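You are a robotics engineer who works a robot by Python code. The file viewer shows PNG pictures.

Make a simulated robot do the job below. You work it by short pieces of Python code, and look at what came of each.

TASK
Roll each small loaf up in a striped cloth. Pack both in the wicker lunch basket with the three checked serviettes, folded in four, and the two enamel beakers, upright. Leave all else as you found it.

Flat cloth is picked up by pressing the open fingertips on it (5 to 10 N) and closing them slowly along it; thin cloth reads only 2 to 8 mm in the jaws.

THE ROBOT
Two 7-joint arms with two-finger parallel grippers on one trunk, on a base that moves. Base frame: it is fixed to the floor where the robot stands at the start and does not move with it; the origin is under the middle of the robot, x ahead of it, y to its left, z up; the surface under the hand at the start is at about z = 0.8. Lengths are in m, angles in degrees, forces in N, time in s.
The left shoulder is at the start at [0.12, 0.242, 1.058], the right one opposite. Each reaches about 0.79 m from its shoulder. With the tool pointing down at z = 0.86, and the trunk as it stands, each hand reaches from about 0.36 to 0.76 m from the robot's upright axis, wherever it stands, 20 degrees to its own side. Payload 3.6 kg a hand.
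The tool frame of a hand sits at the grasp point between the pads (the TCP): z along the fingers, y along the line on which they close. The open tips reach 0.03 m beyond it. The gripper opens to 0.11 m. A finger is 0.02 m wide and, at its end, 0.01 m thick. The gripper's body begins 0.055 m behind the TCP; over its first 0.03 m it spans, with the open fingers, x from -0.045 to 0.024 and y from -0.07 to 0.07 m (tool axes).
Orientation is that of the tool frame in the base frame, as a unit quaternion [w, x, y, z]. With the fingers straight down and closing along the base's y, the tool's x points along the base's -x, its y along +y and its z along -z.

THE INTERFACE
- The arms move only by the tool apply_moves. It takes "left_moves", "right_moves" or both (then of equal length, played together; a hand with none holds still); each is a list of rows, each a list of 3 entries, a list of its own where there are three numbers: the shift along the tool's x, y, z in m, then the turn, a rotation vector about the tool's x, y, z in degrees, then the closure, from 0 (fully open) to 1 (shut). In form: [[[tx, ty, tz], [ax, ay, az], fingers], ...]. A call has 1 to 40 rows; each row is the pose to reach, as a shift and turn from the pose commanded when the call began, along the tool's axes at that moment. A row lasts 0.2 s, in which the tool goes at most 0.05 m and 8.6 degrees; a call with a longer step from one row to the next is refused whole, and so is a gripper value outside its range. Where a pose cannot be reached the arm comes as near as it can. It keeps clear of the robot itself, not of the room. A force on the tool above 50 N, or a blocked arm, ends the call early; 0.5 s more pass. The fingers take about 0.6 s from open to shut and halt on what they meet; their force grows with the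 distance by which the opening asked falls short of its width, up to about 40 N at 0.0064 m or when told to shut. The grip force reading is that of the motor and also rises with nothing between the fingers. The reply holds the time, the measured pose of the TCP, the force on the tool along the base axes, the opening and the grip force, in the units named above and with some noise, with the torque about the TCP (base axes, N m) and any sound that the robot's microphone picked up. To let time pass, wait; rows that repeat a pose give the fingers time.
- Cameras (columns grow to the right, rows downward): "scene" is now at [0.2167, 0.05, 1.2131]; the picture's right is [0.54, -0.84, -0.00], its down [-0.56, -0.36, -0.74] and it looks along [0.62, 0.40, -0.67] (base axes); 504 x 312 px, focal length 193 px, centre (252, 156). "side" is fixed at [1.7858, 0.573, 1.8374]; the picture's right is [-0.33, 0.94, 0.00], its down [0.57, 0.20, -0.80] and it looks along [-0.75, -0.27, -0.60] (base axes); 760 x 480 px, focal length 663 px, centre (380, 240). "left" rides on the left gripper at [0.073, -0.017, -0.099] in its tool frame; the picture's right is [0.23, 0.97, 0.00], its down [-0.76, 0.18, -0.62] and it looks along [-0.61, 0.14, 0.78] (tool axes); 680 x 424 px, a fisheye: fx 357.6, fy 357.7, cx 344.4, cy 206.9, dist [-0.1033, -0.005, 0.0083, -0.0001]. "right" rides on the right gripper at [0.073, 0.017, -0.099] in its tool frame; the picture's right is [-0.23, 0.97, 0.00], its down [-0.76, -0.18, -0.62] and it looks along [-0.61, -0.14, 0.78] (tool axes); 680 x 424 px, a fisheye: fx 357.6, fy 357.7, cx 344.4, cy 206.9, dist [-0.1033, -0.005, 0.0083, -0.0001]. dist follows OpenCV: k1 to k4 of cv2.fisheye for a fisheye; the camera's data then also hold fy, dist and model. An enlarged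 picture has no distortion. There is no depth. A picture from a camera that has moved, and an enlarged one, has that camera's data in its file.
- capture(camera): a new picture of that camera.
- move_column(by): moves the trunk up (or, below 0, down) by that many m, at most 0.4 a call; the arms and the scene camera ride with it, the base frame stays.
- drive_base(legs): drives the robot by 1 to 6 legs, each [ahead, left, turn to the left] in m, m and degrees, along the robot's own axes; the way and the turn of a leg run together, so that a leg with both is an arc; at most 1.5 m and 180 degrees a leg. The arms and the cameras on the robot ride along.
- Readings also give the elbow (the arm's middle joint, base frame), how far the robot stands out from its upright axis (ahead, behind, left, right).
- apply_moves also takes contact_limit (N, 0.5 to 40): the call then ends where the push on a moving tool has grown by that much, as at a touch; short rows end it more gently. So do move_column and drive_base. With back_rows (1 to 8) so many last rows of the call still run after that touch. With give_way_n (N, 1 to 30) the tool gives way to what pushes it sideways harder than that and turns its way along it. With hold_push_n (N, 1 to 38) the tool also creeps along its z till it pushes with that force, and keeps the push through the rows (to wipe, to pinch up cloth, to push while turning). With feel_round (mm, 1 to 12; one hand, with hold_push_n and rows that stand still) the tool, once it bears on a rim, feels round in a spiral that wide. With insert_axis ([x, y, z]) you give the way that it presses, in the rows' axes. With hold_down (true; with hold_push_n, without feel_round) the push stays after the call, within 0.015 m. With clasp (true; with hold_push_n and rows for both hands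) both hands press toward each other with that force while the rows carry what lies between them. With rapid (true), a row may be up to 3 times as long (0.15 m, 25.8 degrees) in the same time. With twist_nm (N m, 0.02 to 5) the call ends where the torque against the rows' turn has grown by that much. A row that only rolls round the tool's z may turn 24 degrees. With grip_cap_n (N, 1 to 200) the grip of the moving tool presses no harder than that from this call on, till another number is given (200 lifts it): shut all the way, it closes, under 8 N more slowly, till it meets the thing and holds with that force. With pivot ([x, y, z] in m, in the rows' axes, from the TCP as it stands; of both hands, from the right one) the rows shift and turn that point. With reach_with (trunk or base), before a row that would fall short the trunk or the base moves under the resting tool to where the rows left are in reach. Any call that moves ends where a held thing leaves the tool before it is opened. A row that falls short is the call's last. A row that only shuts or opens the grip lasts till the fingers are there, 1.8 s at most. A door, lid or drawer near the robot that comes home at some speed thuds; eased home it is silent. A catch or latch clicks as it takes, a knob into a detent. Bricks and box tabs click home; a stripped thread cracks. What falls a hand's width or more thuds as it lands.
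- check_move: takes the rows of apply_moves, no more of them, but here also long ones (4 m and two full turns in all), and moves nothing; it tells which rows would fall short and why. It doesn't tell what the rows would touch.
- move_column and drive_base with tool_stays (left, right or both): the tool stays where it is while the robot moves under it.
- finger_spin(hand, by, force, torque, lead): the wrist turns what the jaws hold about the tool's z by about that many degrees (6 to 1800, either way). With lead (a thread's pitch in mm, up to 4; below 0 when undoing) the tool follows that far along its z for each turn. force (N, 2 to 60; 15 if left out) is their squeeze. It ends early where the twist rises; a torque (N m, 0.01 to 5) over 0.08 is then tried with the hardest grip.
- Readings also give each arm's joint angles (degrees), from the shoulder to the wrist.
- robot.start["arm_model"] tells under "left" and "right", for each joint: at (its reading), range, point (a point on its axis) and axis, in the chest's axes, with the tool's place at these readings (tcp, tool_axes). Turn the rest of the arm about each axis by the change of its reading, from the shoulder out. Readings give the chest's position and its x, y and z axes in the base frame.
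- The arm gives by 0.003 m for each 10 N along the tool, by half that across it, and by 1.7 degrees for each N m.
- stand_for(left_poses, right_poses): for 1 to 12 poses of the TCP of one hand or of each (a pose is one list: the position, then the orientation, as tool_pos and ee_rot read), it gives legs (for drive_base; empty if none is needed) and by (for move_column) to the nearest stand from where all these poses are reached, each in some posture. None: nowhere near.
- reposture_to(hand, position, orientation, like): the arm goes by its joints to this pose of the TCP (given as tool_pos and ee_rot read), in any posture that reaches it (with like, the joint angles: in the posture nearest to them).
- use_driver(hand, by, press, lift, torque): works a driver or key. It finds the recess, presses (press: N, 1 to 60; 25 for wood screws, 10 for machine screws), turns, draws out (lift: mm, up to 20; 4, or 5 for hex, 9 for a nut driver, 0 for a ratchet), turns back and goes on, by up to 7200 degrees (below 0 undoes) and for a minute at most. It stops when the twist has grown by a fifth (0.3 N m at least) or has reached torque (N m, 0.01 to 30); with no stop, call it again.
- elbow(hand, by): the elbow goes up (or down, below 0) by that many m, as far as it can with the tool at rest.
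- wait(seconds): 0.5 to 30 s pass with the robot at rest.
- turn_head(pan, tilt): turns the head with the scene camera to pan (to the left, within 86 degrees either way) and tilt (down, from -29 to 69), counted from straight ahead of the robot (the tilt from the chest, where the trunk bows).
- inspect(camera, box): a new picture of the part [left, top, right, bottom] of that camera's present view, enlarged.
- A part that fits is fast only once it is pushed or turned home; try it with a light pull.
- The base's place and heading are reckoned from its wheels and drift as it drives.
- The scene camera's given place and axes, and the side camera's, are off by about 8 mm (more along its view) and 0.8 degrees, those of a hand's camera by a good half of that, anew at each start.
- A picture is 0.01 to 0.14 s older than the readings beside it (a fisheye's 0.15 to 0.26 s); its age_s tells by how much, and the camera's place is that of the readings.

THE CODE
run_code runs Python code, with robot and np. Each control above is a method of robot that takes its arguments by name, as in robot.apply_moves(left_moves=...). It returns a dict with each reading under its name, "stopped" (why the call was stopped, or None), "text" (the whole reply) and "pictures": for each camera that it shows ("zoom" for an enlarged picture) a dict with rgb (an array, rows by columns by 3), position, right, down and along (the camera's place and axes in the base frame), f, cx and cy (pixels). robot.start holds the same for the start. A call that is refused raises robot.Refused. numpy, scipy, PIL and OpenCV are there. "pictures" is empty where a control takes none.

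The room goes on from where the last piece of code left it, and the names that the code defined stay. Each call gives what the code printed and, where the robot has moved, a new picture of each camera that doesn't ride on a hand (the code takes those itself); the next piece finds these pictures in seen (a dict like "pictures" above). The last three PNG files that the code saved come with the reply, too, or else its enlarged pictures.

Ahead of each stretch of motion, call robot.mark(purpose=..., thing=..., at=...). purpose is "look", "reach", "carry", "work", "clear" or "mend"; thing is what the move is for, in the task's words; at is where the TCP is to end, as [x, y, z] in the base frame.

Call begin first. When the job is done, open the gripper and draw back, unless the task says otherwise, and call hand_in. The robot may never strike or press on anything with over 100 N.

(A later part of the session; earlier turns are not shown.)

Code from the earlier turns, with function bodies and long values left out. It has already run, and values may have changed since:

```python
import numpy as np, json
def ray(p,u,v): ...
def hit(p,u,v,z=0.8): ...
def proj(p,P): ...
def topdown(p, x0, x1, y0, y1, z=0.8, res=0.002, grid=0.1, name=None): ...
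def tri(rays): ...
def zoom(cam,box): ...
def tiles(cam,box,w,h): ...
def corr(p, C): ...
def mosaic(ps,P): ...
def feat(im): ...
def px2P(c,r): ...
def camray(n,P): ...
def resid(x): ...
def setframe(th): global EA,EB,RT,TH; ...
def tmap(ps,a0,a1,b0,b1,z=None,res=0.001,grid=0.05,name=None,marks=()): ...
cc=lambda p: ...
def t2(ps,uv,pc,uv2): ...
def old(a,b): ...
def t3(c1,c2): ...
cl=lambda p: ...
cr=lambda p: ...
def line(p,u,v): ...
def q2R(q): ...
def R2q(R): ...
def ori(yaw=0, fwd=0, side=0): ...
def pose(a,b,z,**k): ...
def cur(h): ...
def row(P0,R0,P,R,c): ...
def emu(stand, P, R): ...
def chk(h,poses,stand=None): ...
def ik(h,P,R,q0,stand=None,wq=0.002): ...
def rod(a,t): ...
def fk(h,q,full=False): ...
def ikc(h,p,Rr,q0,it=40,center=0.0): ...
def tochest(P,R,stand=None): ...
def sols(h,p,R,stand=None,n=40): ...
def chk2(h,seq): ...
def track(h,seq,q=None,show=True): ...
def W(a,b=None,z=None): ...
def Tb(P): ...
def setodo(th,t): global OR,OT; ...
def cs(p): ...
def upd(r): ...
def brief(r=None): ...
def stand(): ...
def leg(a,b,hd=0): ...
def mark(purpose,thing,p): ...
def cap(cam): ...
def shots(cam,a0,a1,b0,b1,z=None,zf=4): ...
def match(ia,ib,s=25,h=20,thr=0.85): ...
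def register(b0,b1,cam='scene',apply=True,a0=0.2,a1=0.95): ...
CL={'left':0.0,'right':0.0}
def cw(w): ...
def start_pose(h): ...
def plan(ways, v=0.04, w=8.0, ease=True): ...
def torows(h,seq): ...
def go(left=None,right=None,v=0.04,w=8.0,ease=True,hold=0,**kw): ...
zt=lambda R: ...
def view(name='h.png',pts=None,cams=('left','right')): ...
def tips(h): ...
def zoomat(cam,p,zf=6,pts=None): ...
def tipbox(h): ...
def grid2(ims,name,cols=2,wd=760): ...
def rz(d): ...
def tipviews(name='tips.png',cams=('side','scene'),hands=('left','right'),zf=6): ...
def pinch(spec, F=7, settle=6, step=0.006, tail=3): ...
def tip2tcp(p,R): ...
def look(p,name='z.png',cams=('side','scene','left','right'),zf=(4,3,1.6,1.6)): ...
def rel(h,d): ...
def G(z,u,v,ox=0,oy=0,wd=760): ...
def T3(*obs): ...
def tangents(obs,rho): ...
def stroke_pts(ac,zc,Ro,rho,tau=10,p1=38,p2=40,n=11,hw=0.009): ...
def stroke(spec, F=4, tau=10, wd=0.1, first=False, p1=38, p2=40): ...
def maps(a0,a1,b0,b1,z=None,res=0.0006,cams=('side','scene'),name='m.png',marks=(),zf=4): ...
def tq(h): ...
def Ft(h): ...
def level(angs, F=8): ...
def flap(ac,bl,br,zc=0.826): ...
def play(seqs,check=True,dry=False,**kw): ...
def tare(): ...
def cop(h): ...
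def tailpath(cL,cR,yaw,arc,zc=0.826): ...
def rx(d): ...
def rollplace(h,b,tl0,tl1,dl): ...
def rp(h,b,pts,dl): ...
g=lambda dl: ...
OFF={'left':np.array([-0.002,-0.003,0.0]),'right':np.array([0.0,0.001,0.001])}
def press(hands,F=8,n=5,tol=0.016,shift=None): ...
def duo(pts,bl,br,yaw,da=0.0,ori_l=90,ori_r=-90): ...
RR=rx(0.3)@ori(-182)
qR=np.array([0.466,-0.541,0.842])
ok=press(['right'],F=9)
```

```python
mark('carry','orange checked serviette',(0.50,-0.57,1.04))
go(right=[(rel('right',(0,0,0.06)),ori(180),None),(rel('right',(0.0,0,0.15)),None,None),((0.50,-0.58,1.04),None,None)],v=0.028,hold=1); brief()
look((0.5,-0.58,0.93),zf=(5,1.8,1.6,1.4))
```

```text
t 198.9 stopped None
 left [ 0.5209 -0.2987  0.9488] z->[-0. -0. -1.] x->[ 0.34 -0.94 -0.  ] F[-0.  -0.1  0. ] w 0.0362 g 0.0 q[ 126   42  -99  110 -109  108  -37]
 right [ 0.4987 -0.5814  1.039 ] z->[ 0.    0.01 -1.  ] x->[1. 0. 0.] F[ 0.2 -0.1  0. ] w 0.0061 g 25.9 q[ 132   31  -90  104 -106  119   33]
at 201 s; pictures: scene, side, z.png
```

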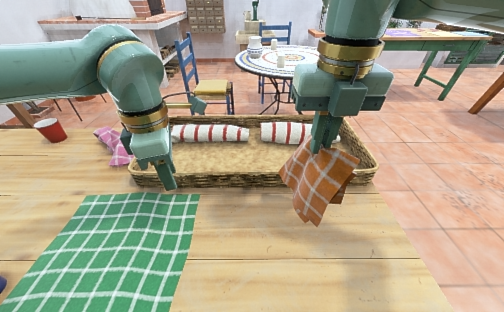

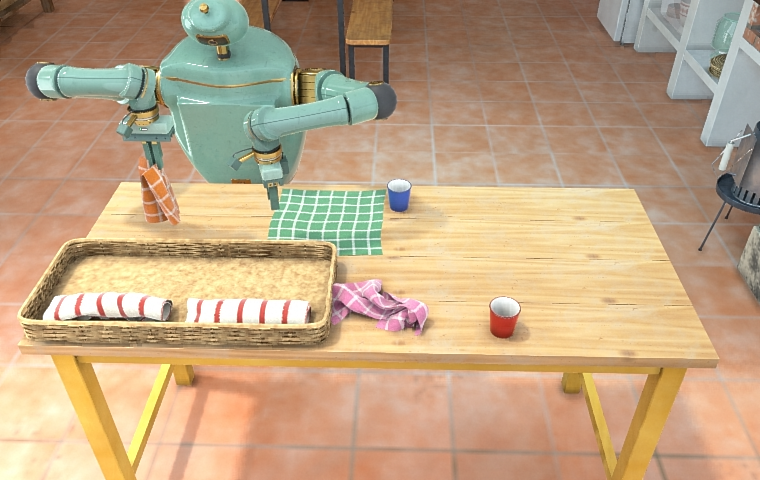

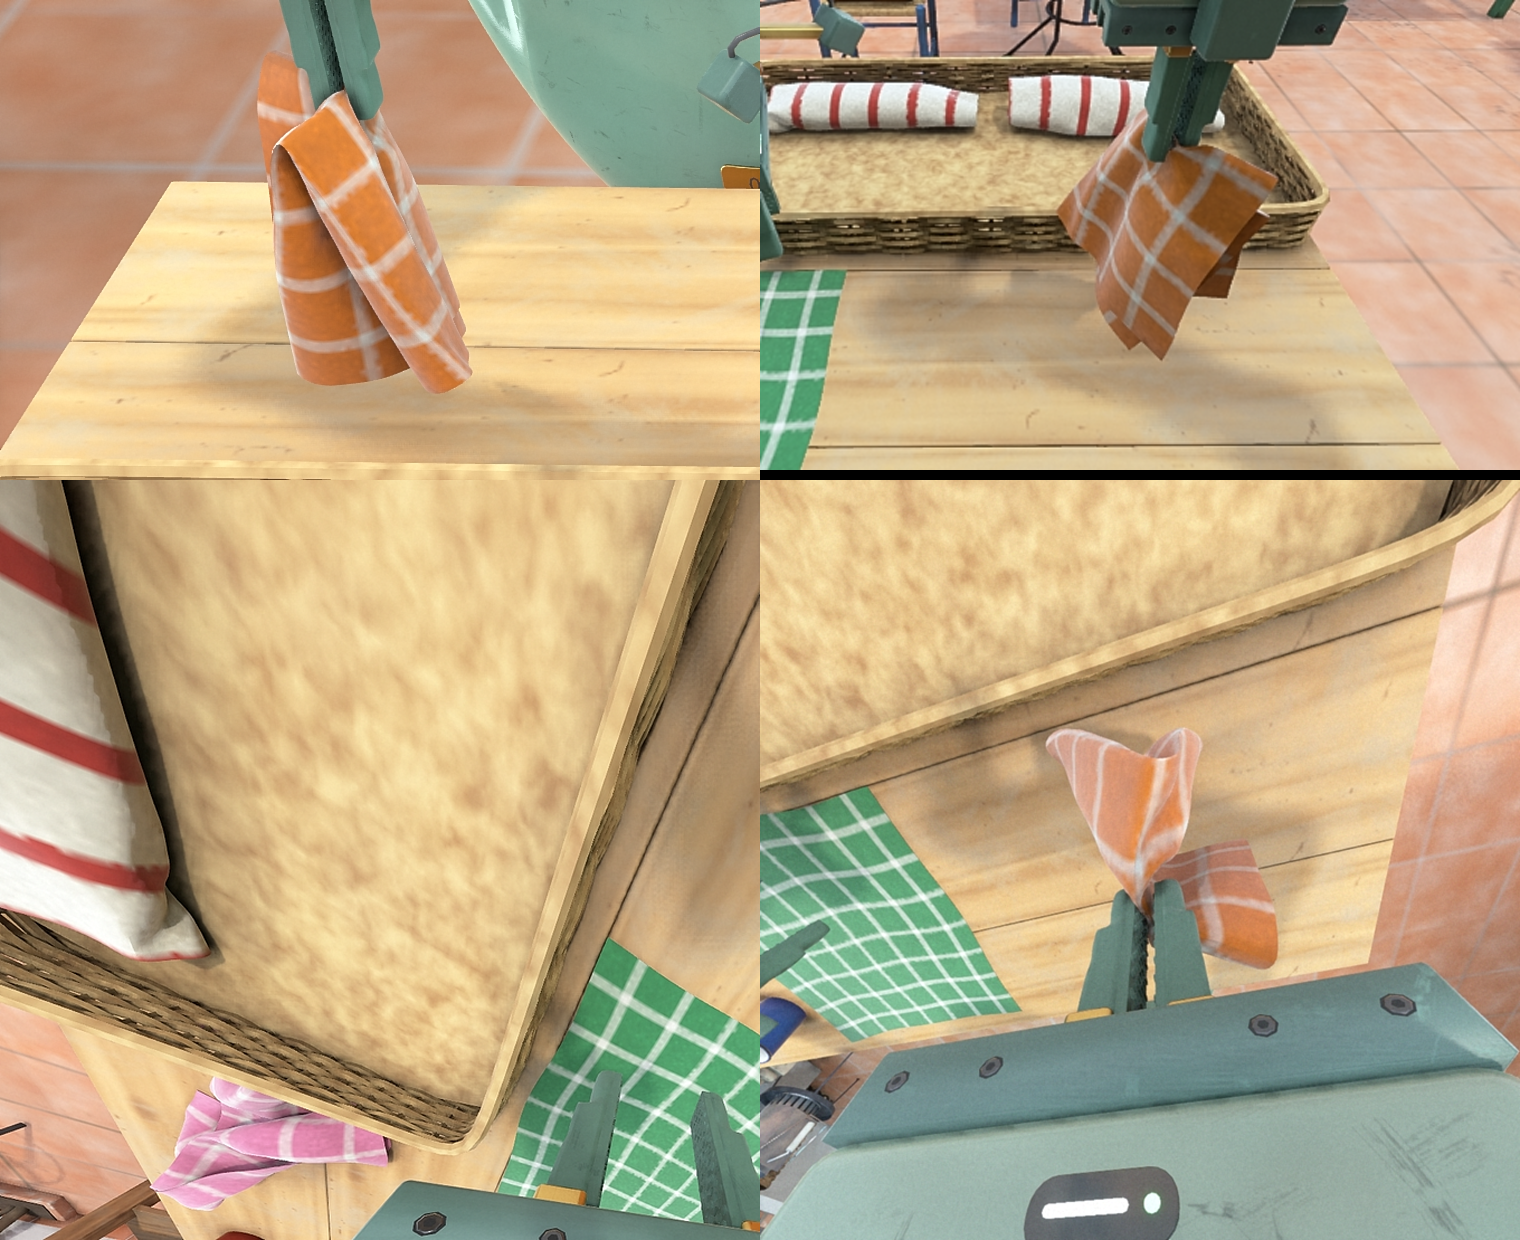

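```python
def lay(h,a,b0,pts,yaw=180):
    out=[]
    for db,z,sd in pts:
        Rr=ori(yaw,0,sd); out.append((tip2tcp((a,b0+db,z),Rr)-OFF[h],Rr,None))
    return out
LP=[(0,0.99,-5),(0,0.958,-10),(0.013,0.938,-14),(0.04,0.914,-19),(0.08,0.875,-25),(0.115,0.838,-30),(0.135,0.822,-32)]
P=[((0.62,-0.70,1.055),ori(180,4),None)]+lay('right',0.688,-0.765,LP)
go(right=P,dry=True)
mark('carry','orange checked serviette',P[-1][0])
go(right=P[:3],v=[0.035,0.03,0.018],hold=1); brief()
look((0.69,-0.75,0.88),cams=('side','scene'),zf=(5,3))
```

```text
14 rows every row is in reach
t 203.3 stopped None
 left [ 0.5208 -0.2988  0.9488] z->[-0. -0. -1.] x->[ 0.34 -0.94 -0.  ] F[-0.2 -0.2  0. ] w 0.0362 g 0.1 q[ 126   42  -99  110 -109  108  -37]
 right [ 0.6873 -0.7613  0.9848] z->[ 0.01 -0.17 -0.98] x->[ 1.   -0.    0.01] F[0.3 0.1 0.5] w 0.0062 g 25.8 q[ 128   26 -112   55 -115  116  -14]
at 204 s; pictures: scene, side, z.png
```

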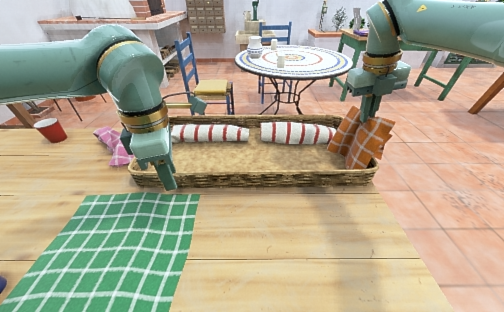

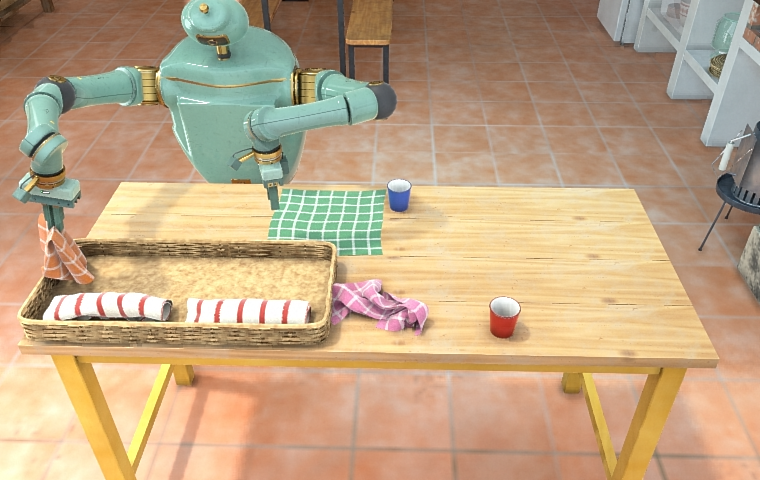

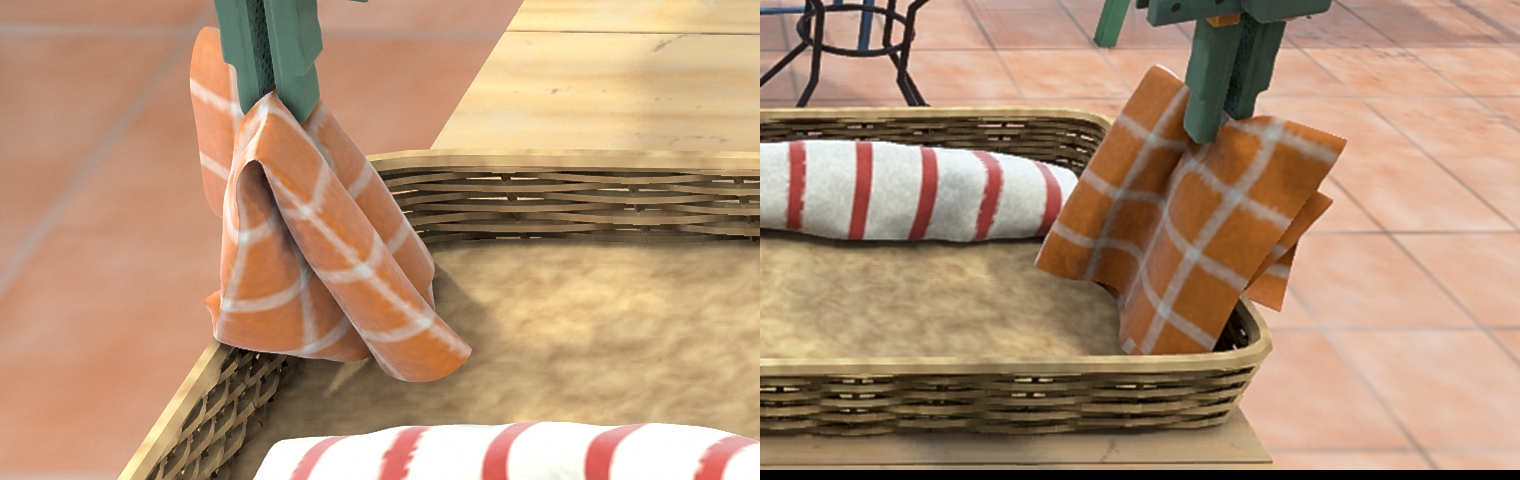

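```python
LP2=[(0.02,0.948,-13),(0.05,0.928,-17),(0.085,0.893,-23),(0.12,0.852,-28),(0.148,0.824,-32)]
P=lay('right',0.688,-0.765,LP2)
mark('carry','orange checked serviette',P[-1][0])
go(right=P,v=0.016,hold=1); brief()
look((0.69,-0.69,0.82),cams=('side','scene','right','left'),zf=(5,3,1.5,2.5))
```

```text
t 207.9 stopped None
 left [ 0.5208 -0.2988  0.9488] z->[-0. -0. -1.] x->[ 0.34 -0.94 -0.  ] F[-0.2 -0.4 -0.1] w 0.0362 g 0.0 q[ 126   42  -99  110 -109  108  -37]
 right [ 0.6879 -0.6023  0.8473] z->[ 0.   -0.53 -0.85] x->[ 1.  0. -0.] F[0.6 0.2 1.4] w 0.0062 g 26.7 q[ 111   -7 -122   36 -125  117    0]
at 208 s; pictures: scene, side, z.png
```

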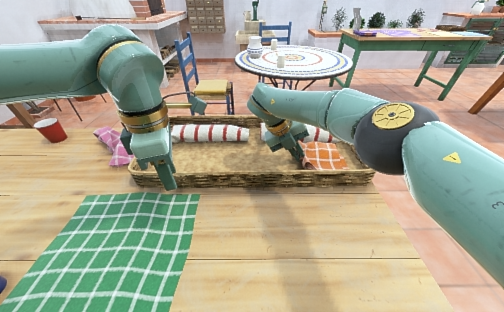

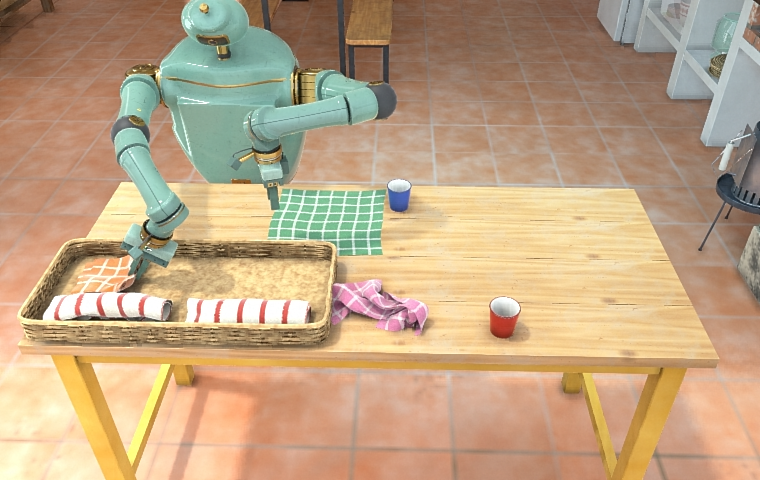

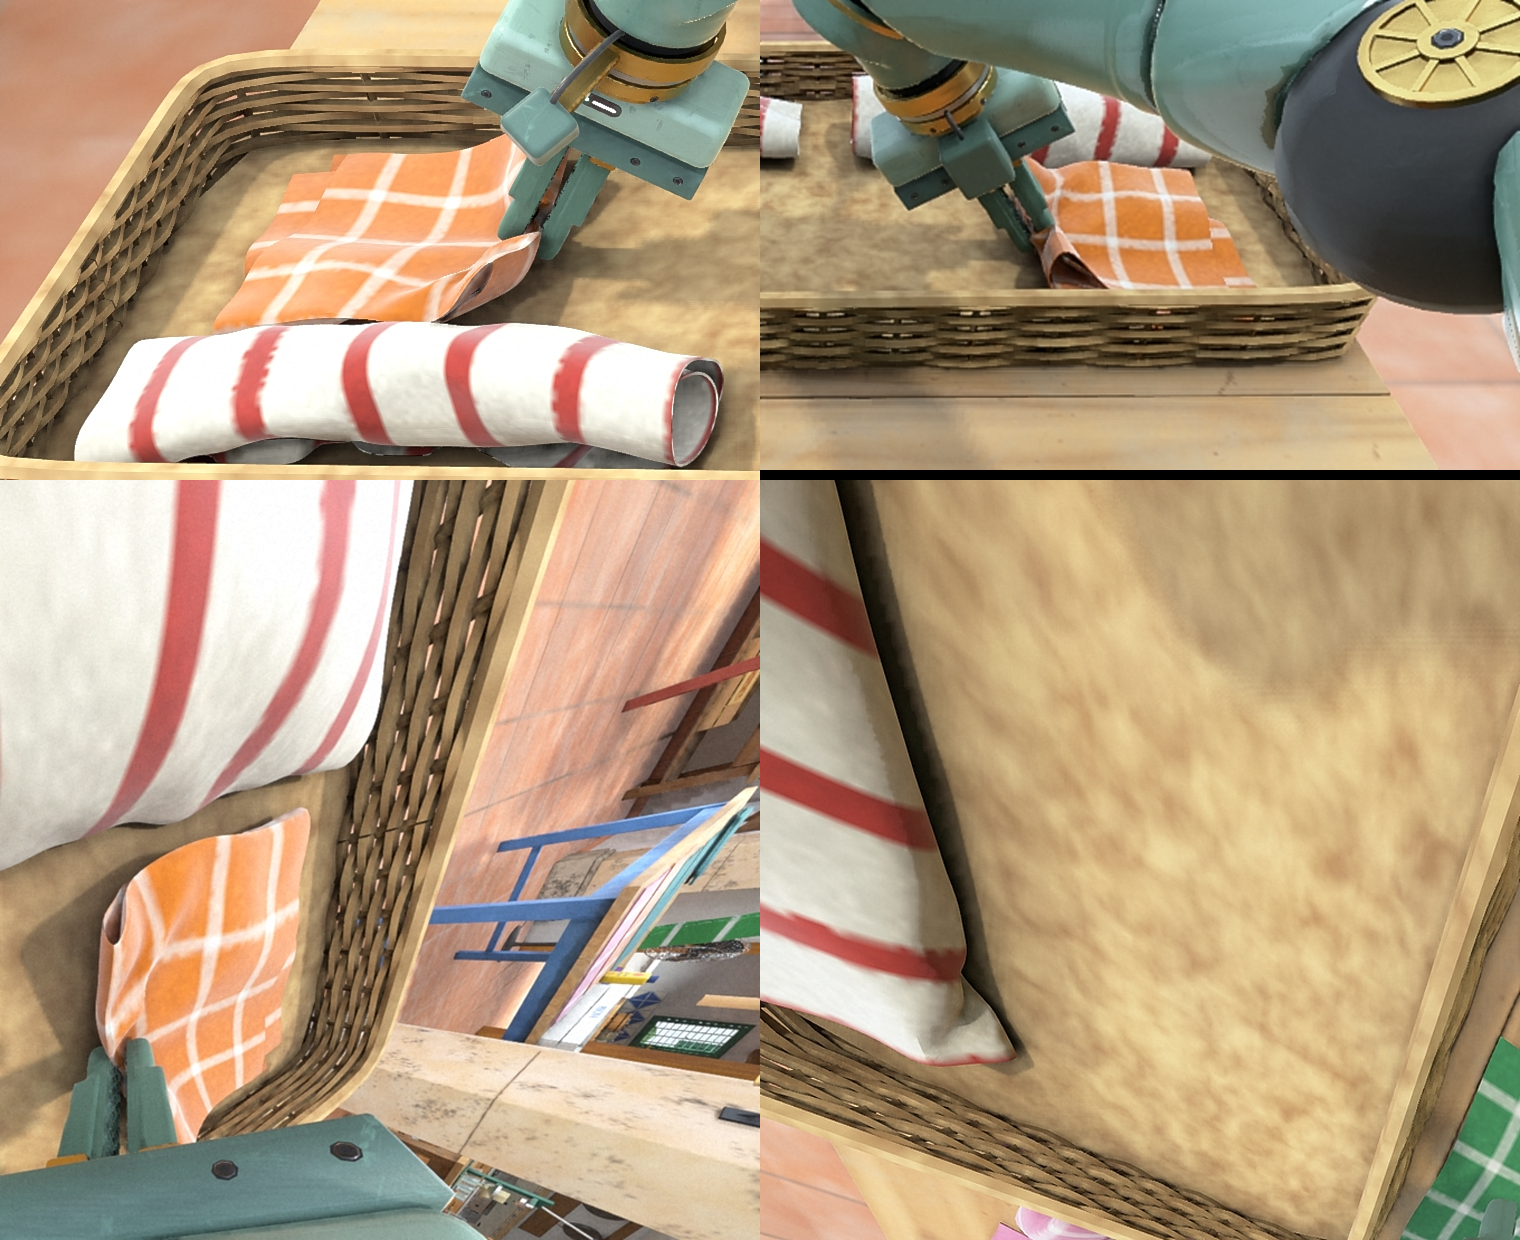

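```python
mark('clear','orange checked serviette',(0.62,-0.50,0.95))
go(right=[(rel('right',(0,0.008,0.003)),None,0.032)],ease=False,hold=1)
zr=zt(cur('right')[1])
go(right=[(rel('right',-0.045*zr),None,None),((0.63,-0.52,0.95),ori(-150,0,-8),0.04)],v=[0.02,0.035]); brief()
maps(0.58,0.80,-0.82,-0.52,z=0.815,cams=('side','scene'),zf=5,res=0.0004,name='m2.png')
maps(0.22,0.62,-0.37,0.06,cams=('side','scene'),zf=3)
RL=ori(89);RR=ori(-91)
print(chk2('right',[(None,(0.50,-0.45,0.93),ori(-110)),(None,(0.42,-0.305,0.90),RR),(None,(0.42,-0.305,0.833),RR)]))
track('right',[(None,(0.50,-0.45,0.93),ori(-110)),(None,(0.42,-0.305,0.90),RR),(None,(0.42,-0.305,0.833),RR)])
track('left',[(None,(0.42,-0.06,0.90),RL),(None,(0.42,-0.06,0.833),RL)])
go(left=[((0.48,-0.12,0.95),RL,None),((0.42,-0.06,0.90),RL,None),((0.42,-0.06,0.835),RL,None),((0.42,-0.07,1.0),RL,None)],right=[((0.50,-0.43,0.93),ori(-110),None),((0.42,-0.305,0.90),RR,None),((0.42,-0.305,0.835),RR,None),((0.42,-0.315,1.0),RR,None)],dry=True)
```

```text
t 211.1 stopped None
 left [ 0.5209 -0.2986  0.9486] z->[-0. -0. -1.] x->[ 0.34 -0.94 -0.  ] F[ 0.  -0.3 -0.2] w 0.0362 g 0.1 q[ 126   42  -99  110 -109  108  -37]
 right [ 0.629  -0.5201  0.9493] z->[ 0.01 -0.14 -0.99] x->[ 0.87  0.5  -0.06] F[-0.   0.2  0.4] w 0.0412 g 0.1 q[ 123    5 -104   64 -111  114  -12]
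right hand would fall short: row 2, 3 (row 2: the arm would meet the other arm; short by 0.071 m and 8.0 degrees; the last pose is in reach with the trunk moved by -0.05 m; with reach_with the robot looks for a place from which the rows are in reach)
   [ 0.5  -0.45  0.93] [ 123.    8.  -99.   95. -104.  100.  -17.] err 0.000 elbow [ 0.65 -0.57  1.15]
   [ 0.42 -0.3   0.9 ] [ 119.  -18.  -96.   81. -106.   99.  -23.] err 0.000 elbow [ 0.59 -0.44  1.12]
   [ 0.42 -0.3   0.83] [ 109.  -18. -100.   81. -114.   96.  -21.] err 0.000 elbow [ 0.59 -0.44  1.07]
   [ 0.42 -0.06  0.9 ] [ 112.   91.  -89.  126. -126.  117.  -94.] err 0.000 elbow [0.14 0.13 1.06]
   [ 0.42 -0.06  0.83] [  85.   91.  -77.  126. -125.  100.  -86.] err 0.000 elbow [0.14 0.13 1.06]
24 rows every row is in reach
at 211 s; pictures: scene, side, m2.png, m.png
```

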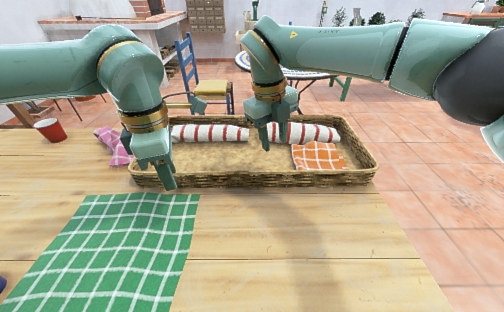

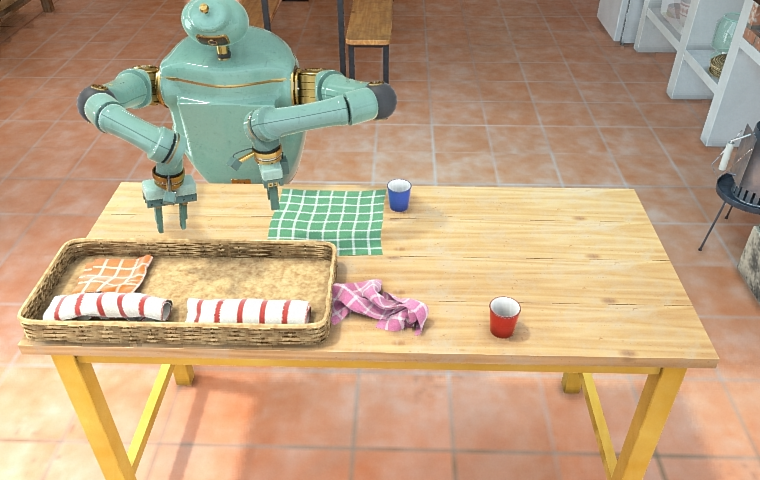

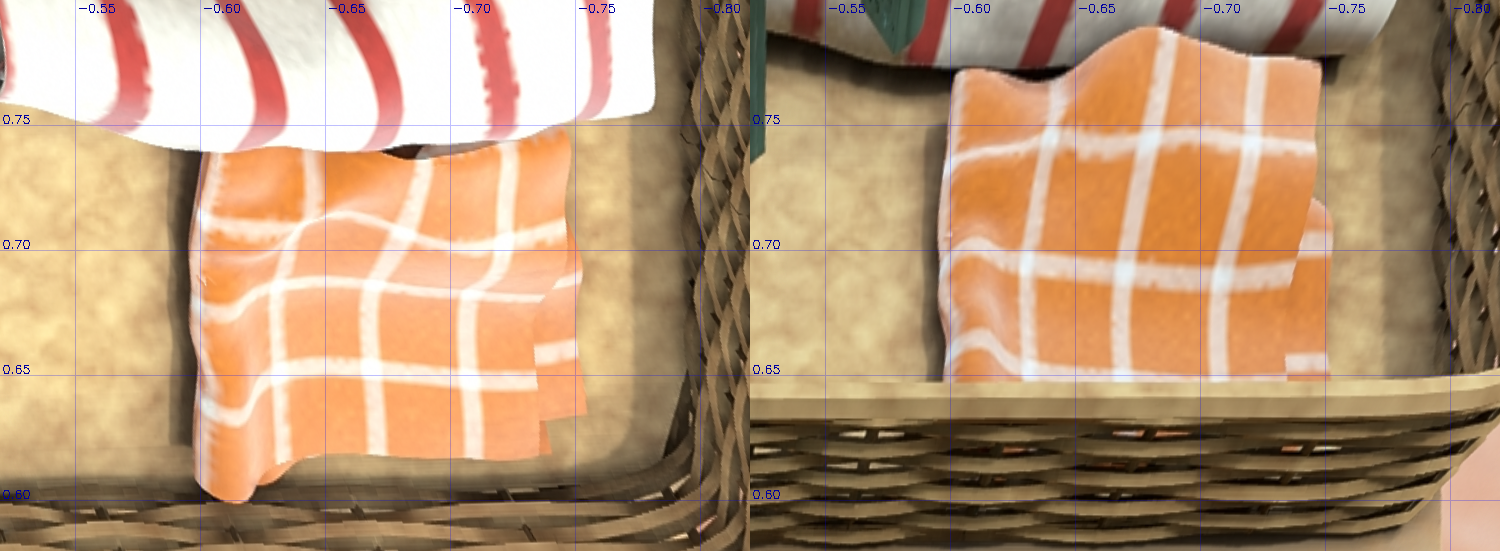

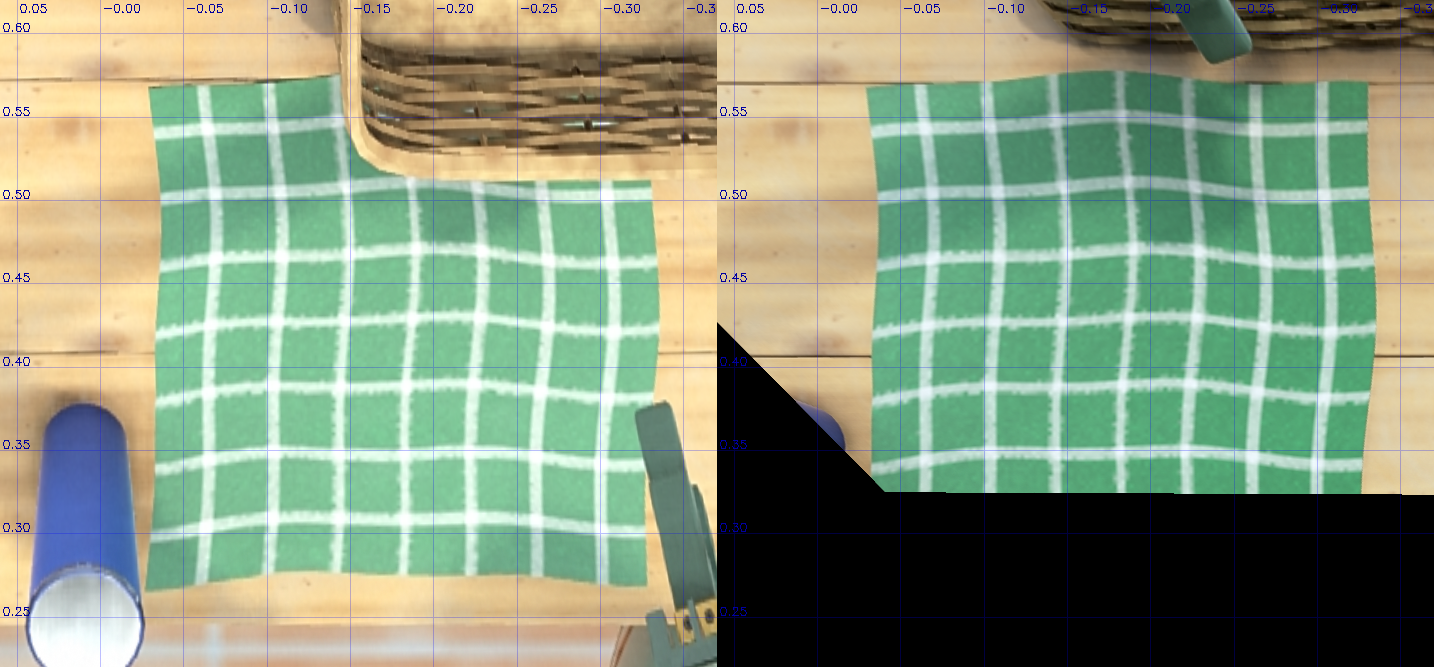

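```python
z1,i1=zoomat('side',(0.69,-0.68,0.82),6); z2,i2=zoomat('scene',(0.69,-0.68,0.82),6); z3,i3=zoomat('right',(0.70,-0.68,0.82),2.5); z4,i4=zoomat('left',(0.70,-0.66,0.82),4)
grid2([i1,i2,i3,i4],'z.png')
```

```text
at 211 s; pictures: z.png
```

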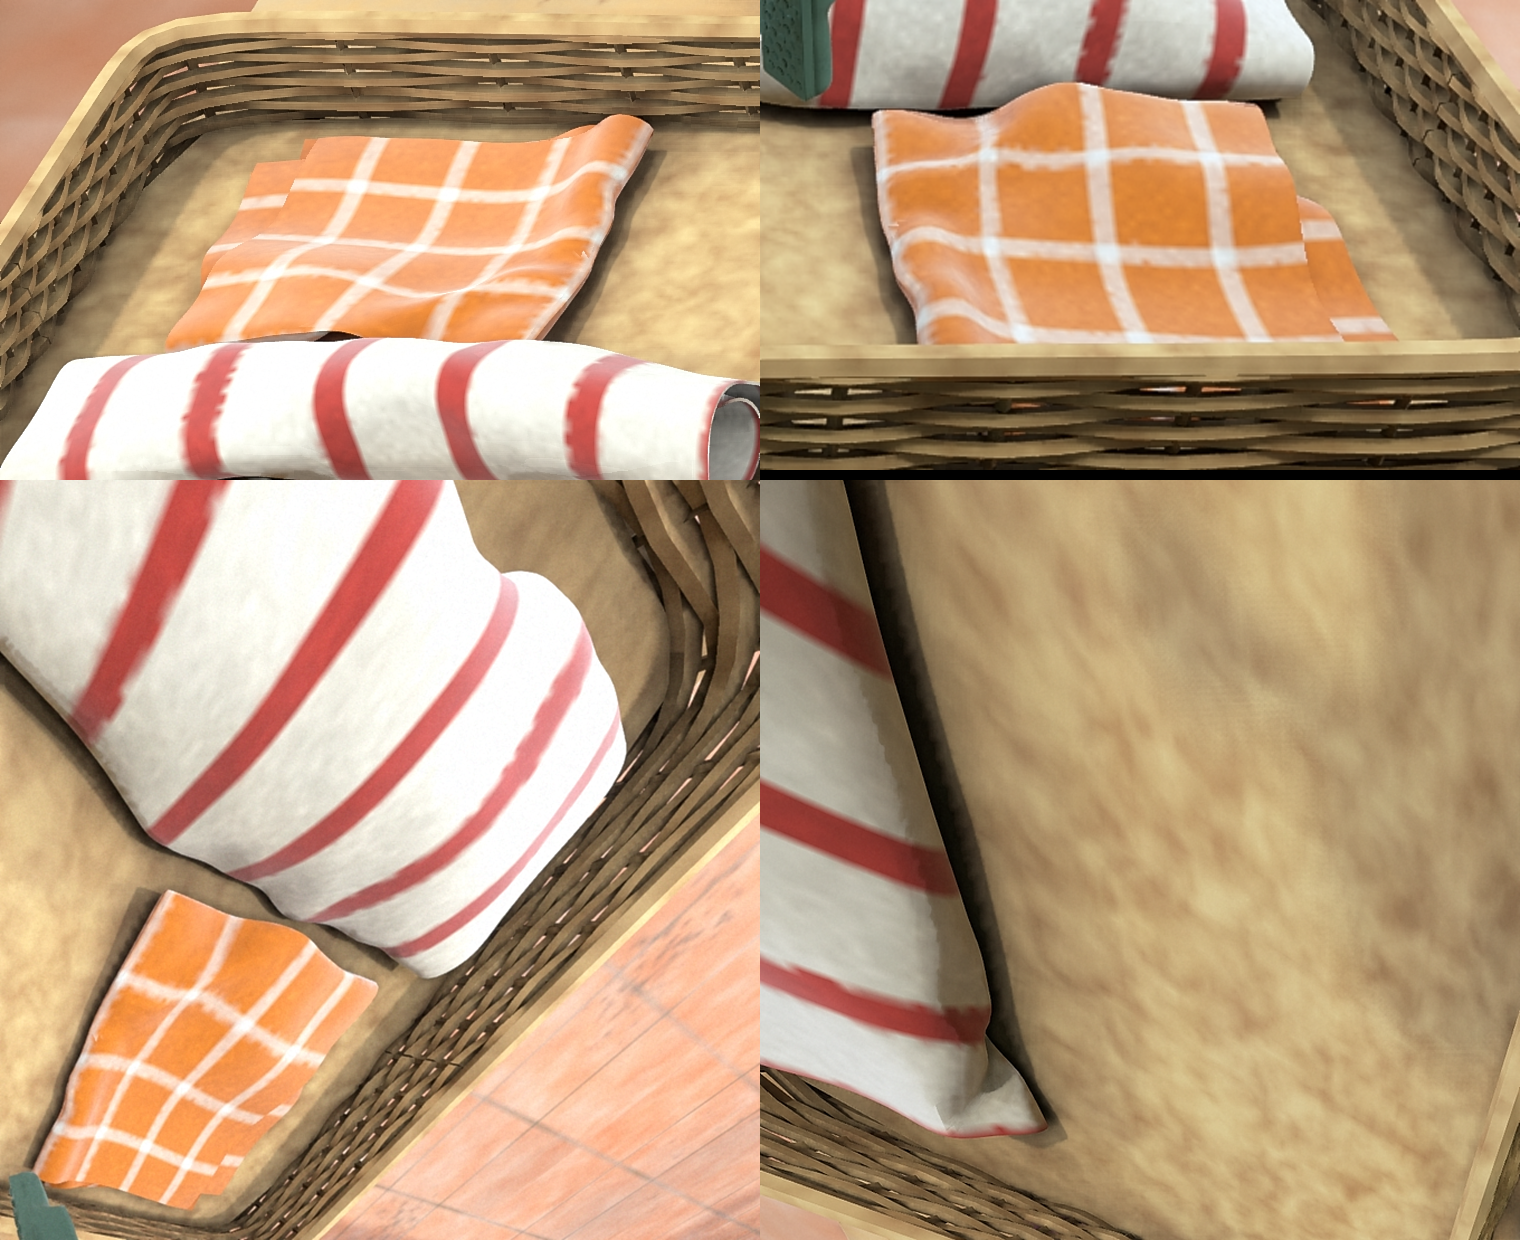

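```python
print(T3(G(z1,322,331),G(z2,1090,84,760)), T3(G(z1,170,335),G(z2,1260,103,760)), T3(G(z1,612,205),G(z2,915,300,760)))
RR=ori(180,0,-3.5); qR=np.array([0.688,-0.609,0.847])
mark('mend','orange checked serviette',qR)
go(right=[(qR-OFF['right']+[-0.003,0.003,0.035],RR,0.04),(qR-OFF['right'],RR,0.04)],v=[0.04,0.015]); brief(); tare()
zz=tipviews(cams=('side','hand'),hands=('right',))
```

```text
(array([ 0.7592, -0.6756,  0.836 ]), array([0.0008, 0.0008])) (array([ 0.7558, -0.738 ,  0.8296]), array([0.001, 0.001])) (array([ 0.6629, -0.5975,  0.8198]), array([0.0006, 0.0006]))
t 213.6 stopped None
 left [ 0.521  -0.2987  0.9487] z->[-0. -0. -1.] x->[ 0.34 -0.94 -0.  ] F[-0.2 -0.4  0.1] w 0.0362 g 0.0 q[ 126   42  -99  110 -109  108  -37]
 right [ 0.6878 -0.6108  0.845 ] z->[ 0.   -0.06 -1.  ] x->[1. 0. 0.] F[0.1 0.3 0.4] w 0.0412 g 0.0 q[ 109   13 -103   55 -114  101    8]
tare {'left': (array([-0.1, -0.5,  0.1]), array([0.08, 0.  , 0.  ])), 'right': (array([0. , 0.3, 0.4]), array([-0.04,  0.  ,  0.  ]))}
at 214 s; pictures: scene, side, tips.png
```

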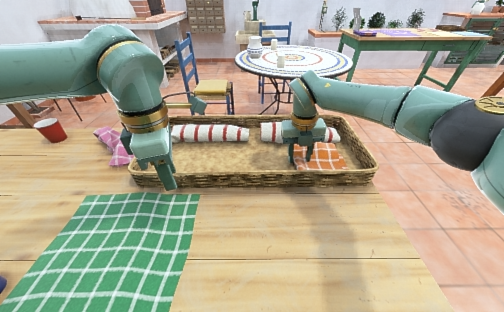

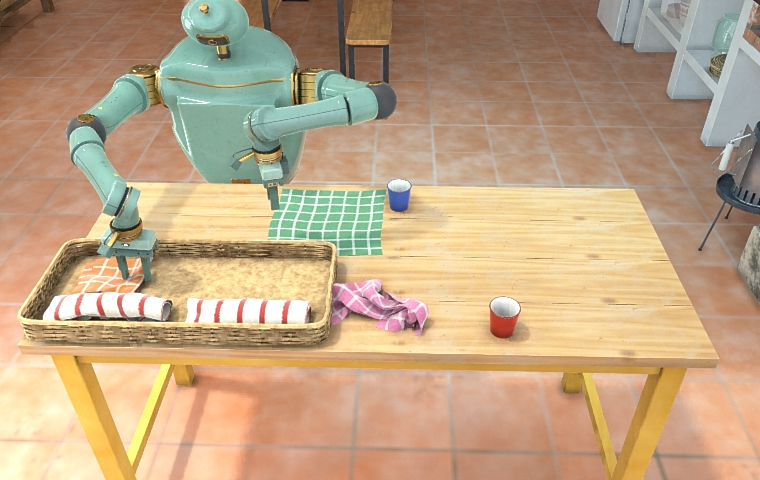

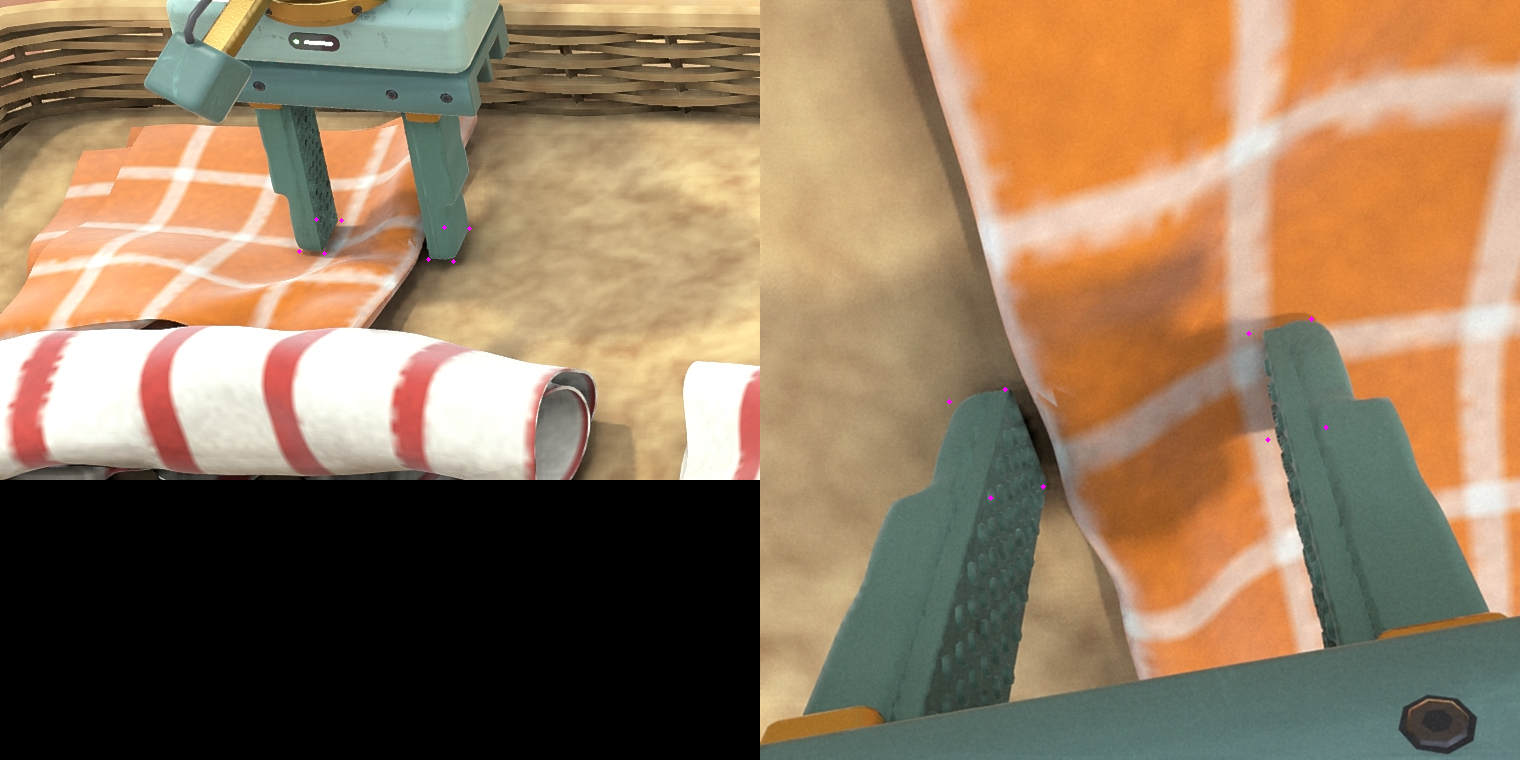

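```python
mark('mend','orange checked serviette',(0.688,-0.595,0.841))
play({'right':[(*start_pose('right'),CL['right'])]*4},hold_push_n=6); print(cop('right'),Ft('right'),Tb(cur('right')[0]))
if cop('right')<0.0: level({'right':-1.5},6)
pinch({'right':(rel('right',(0,0,0)),(0,0.012,0))},F=6,settle=1); brief()
look((0.69,-0.63,0.82),cams=('side','right'),zf=(6,2))
```

```text
-0.03953171501653243 [ 0.77108879 -0.87488403  5.9       ] [ 0.68823211 -0.61083299  0.8414    ]
{'right': (0.0076, array([0.5, 0.7, 5.4]), array([ 0.007, -0.033, -0.999]))}
t 217.8 stopped None
 left [ 0.5205 -0.2987  0.9489] z->[-0. -0. -1.] x->[ 0.34 -0.94 -0.  ] F[-0.1 -0.4 -0.1] w 0.0362 g 0.0 q[ 126   42  -99  110 -109  108  -37]
 right [ 0.6877 -0.6     0.8418] z->[ 0.   -0.04 -1.  ] x->[ 1. -0.  0.] F[ 0.4 -1.3  5.5] w 0.0026 g 13.6 q[ 109   12 -102   54 -114  100    9]
at 218 s; pictures: scene, side, z.png
```

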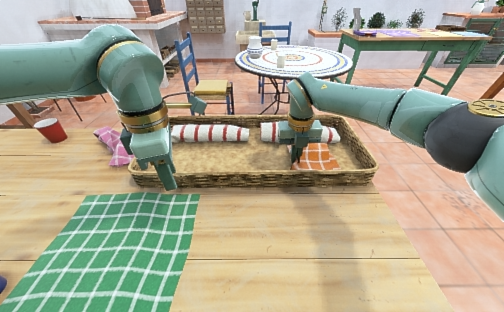

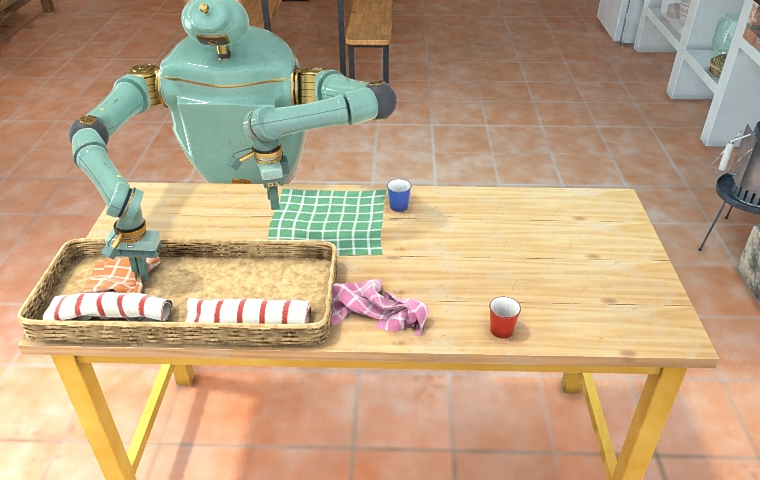

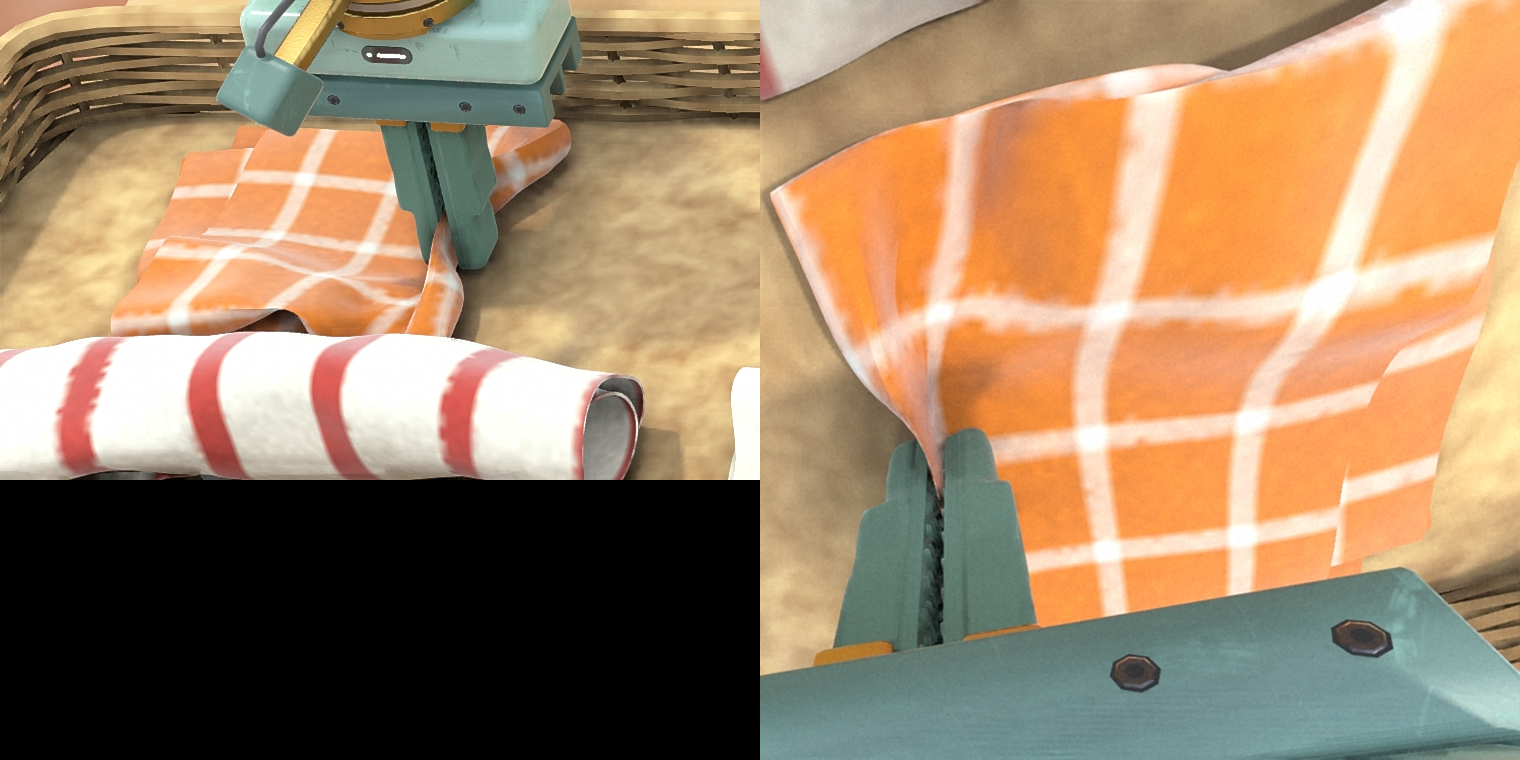

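```python
mark('mend','orange checked serviette',(0.685,-0.80,1.05))
go(right=[(rel('right',(0,-0.03,0.07)),ori(180),None),((0.686,-0.70,1.0),None,None),((0.684,-0.77,1.05),None,None)],v=0.028,hold=2); brief()
look((0.69,-0.76,0.94),cams=('side','scene','right','left'),zf=(5,3,1.5,2.5))
```

```text
t 220.6 stopped None
 left [ 0.521  -0.2987  0.9487] z->[-0. -0. -1.] x->[ 0.34 -0.94 -0.  ] F[-0.2 -0.3  0.1] w 0.0362 g 0.0 q[ 126   42  -99  110 -109  108  -37]
 right [ 0.6834 -0.7714  1.0478] z->[ 0.01  0.   -1.  ] x->[1.   0.   0.01] F[0.2 0.2 0.2] w 0.0026 g 13.9 q[ 132   26 -111   46 -110  123  -26]
at 223 s; pictures: scene, side, z.png
```

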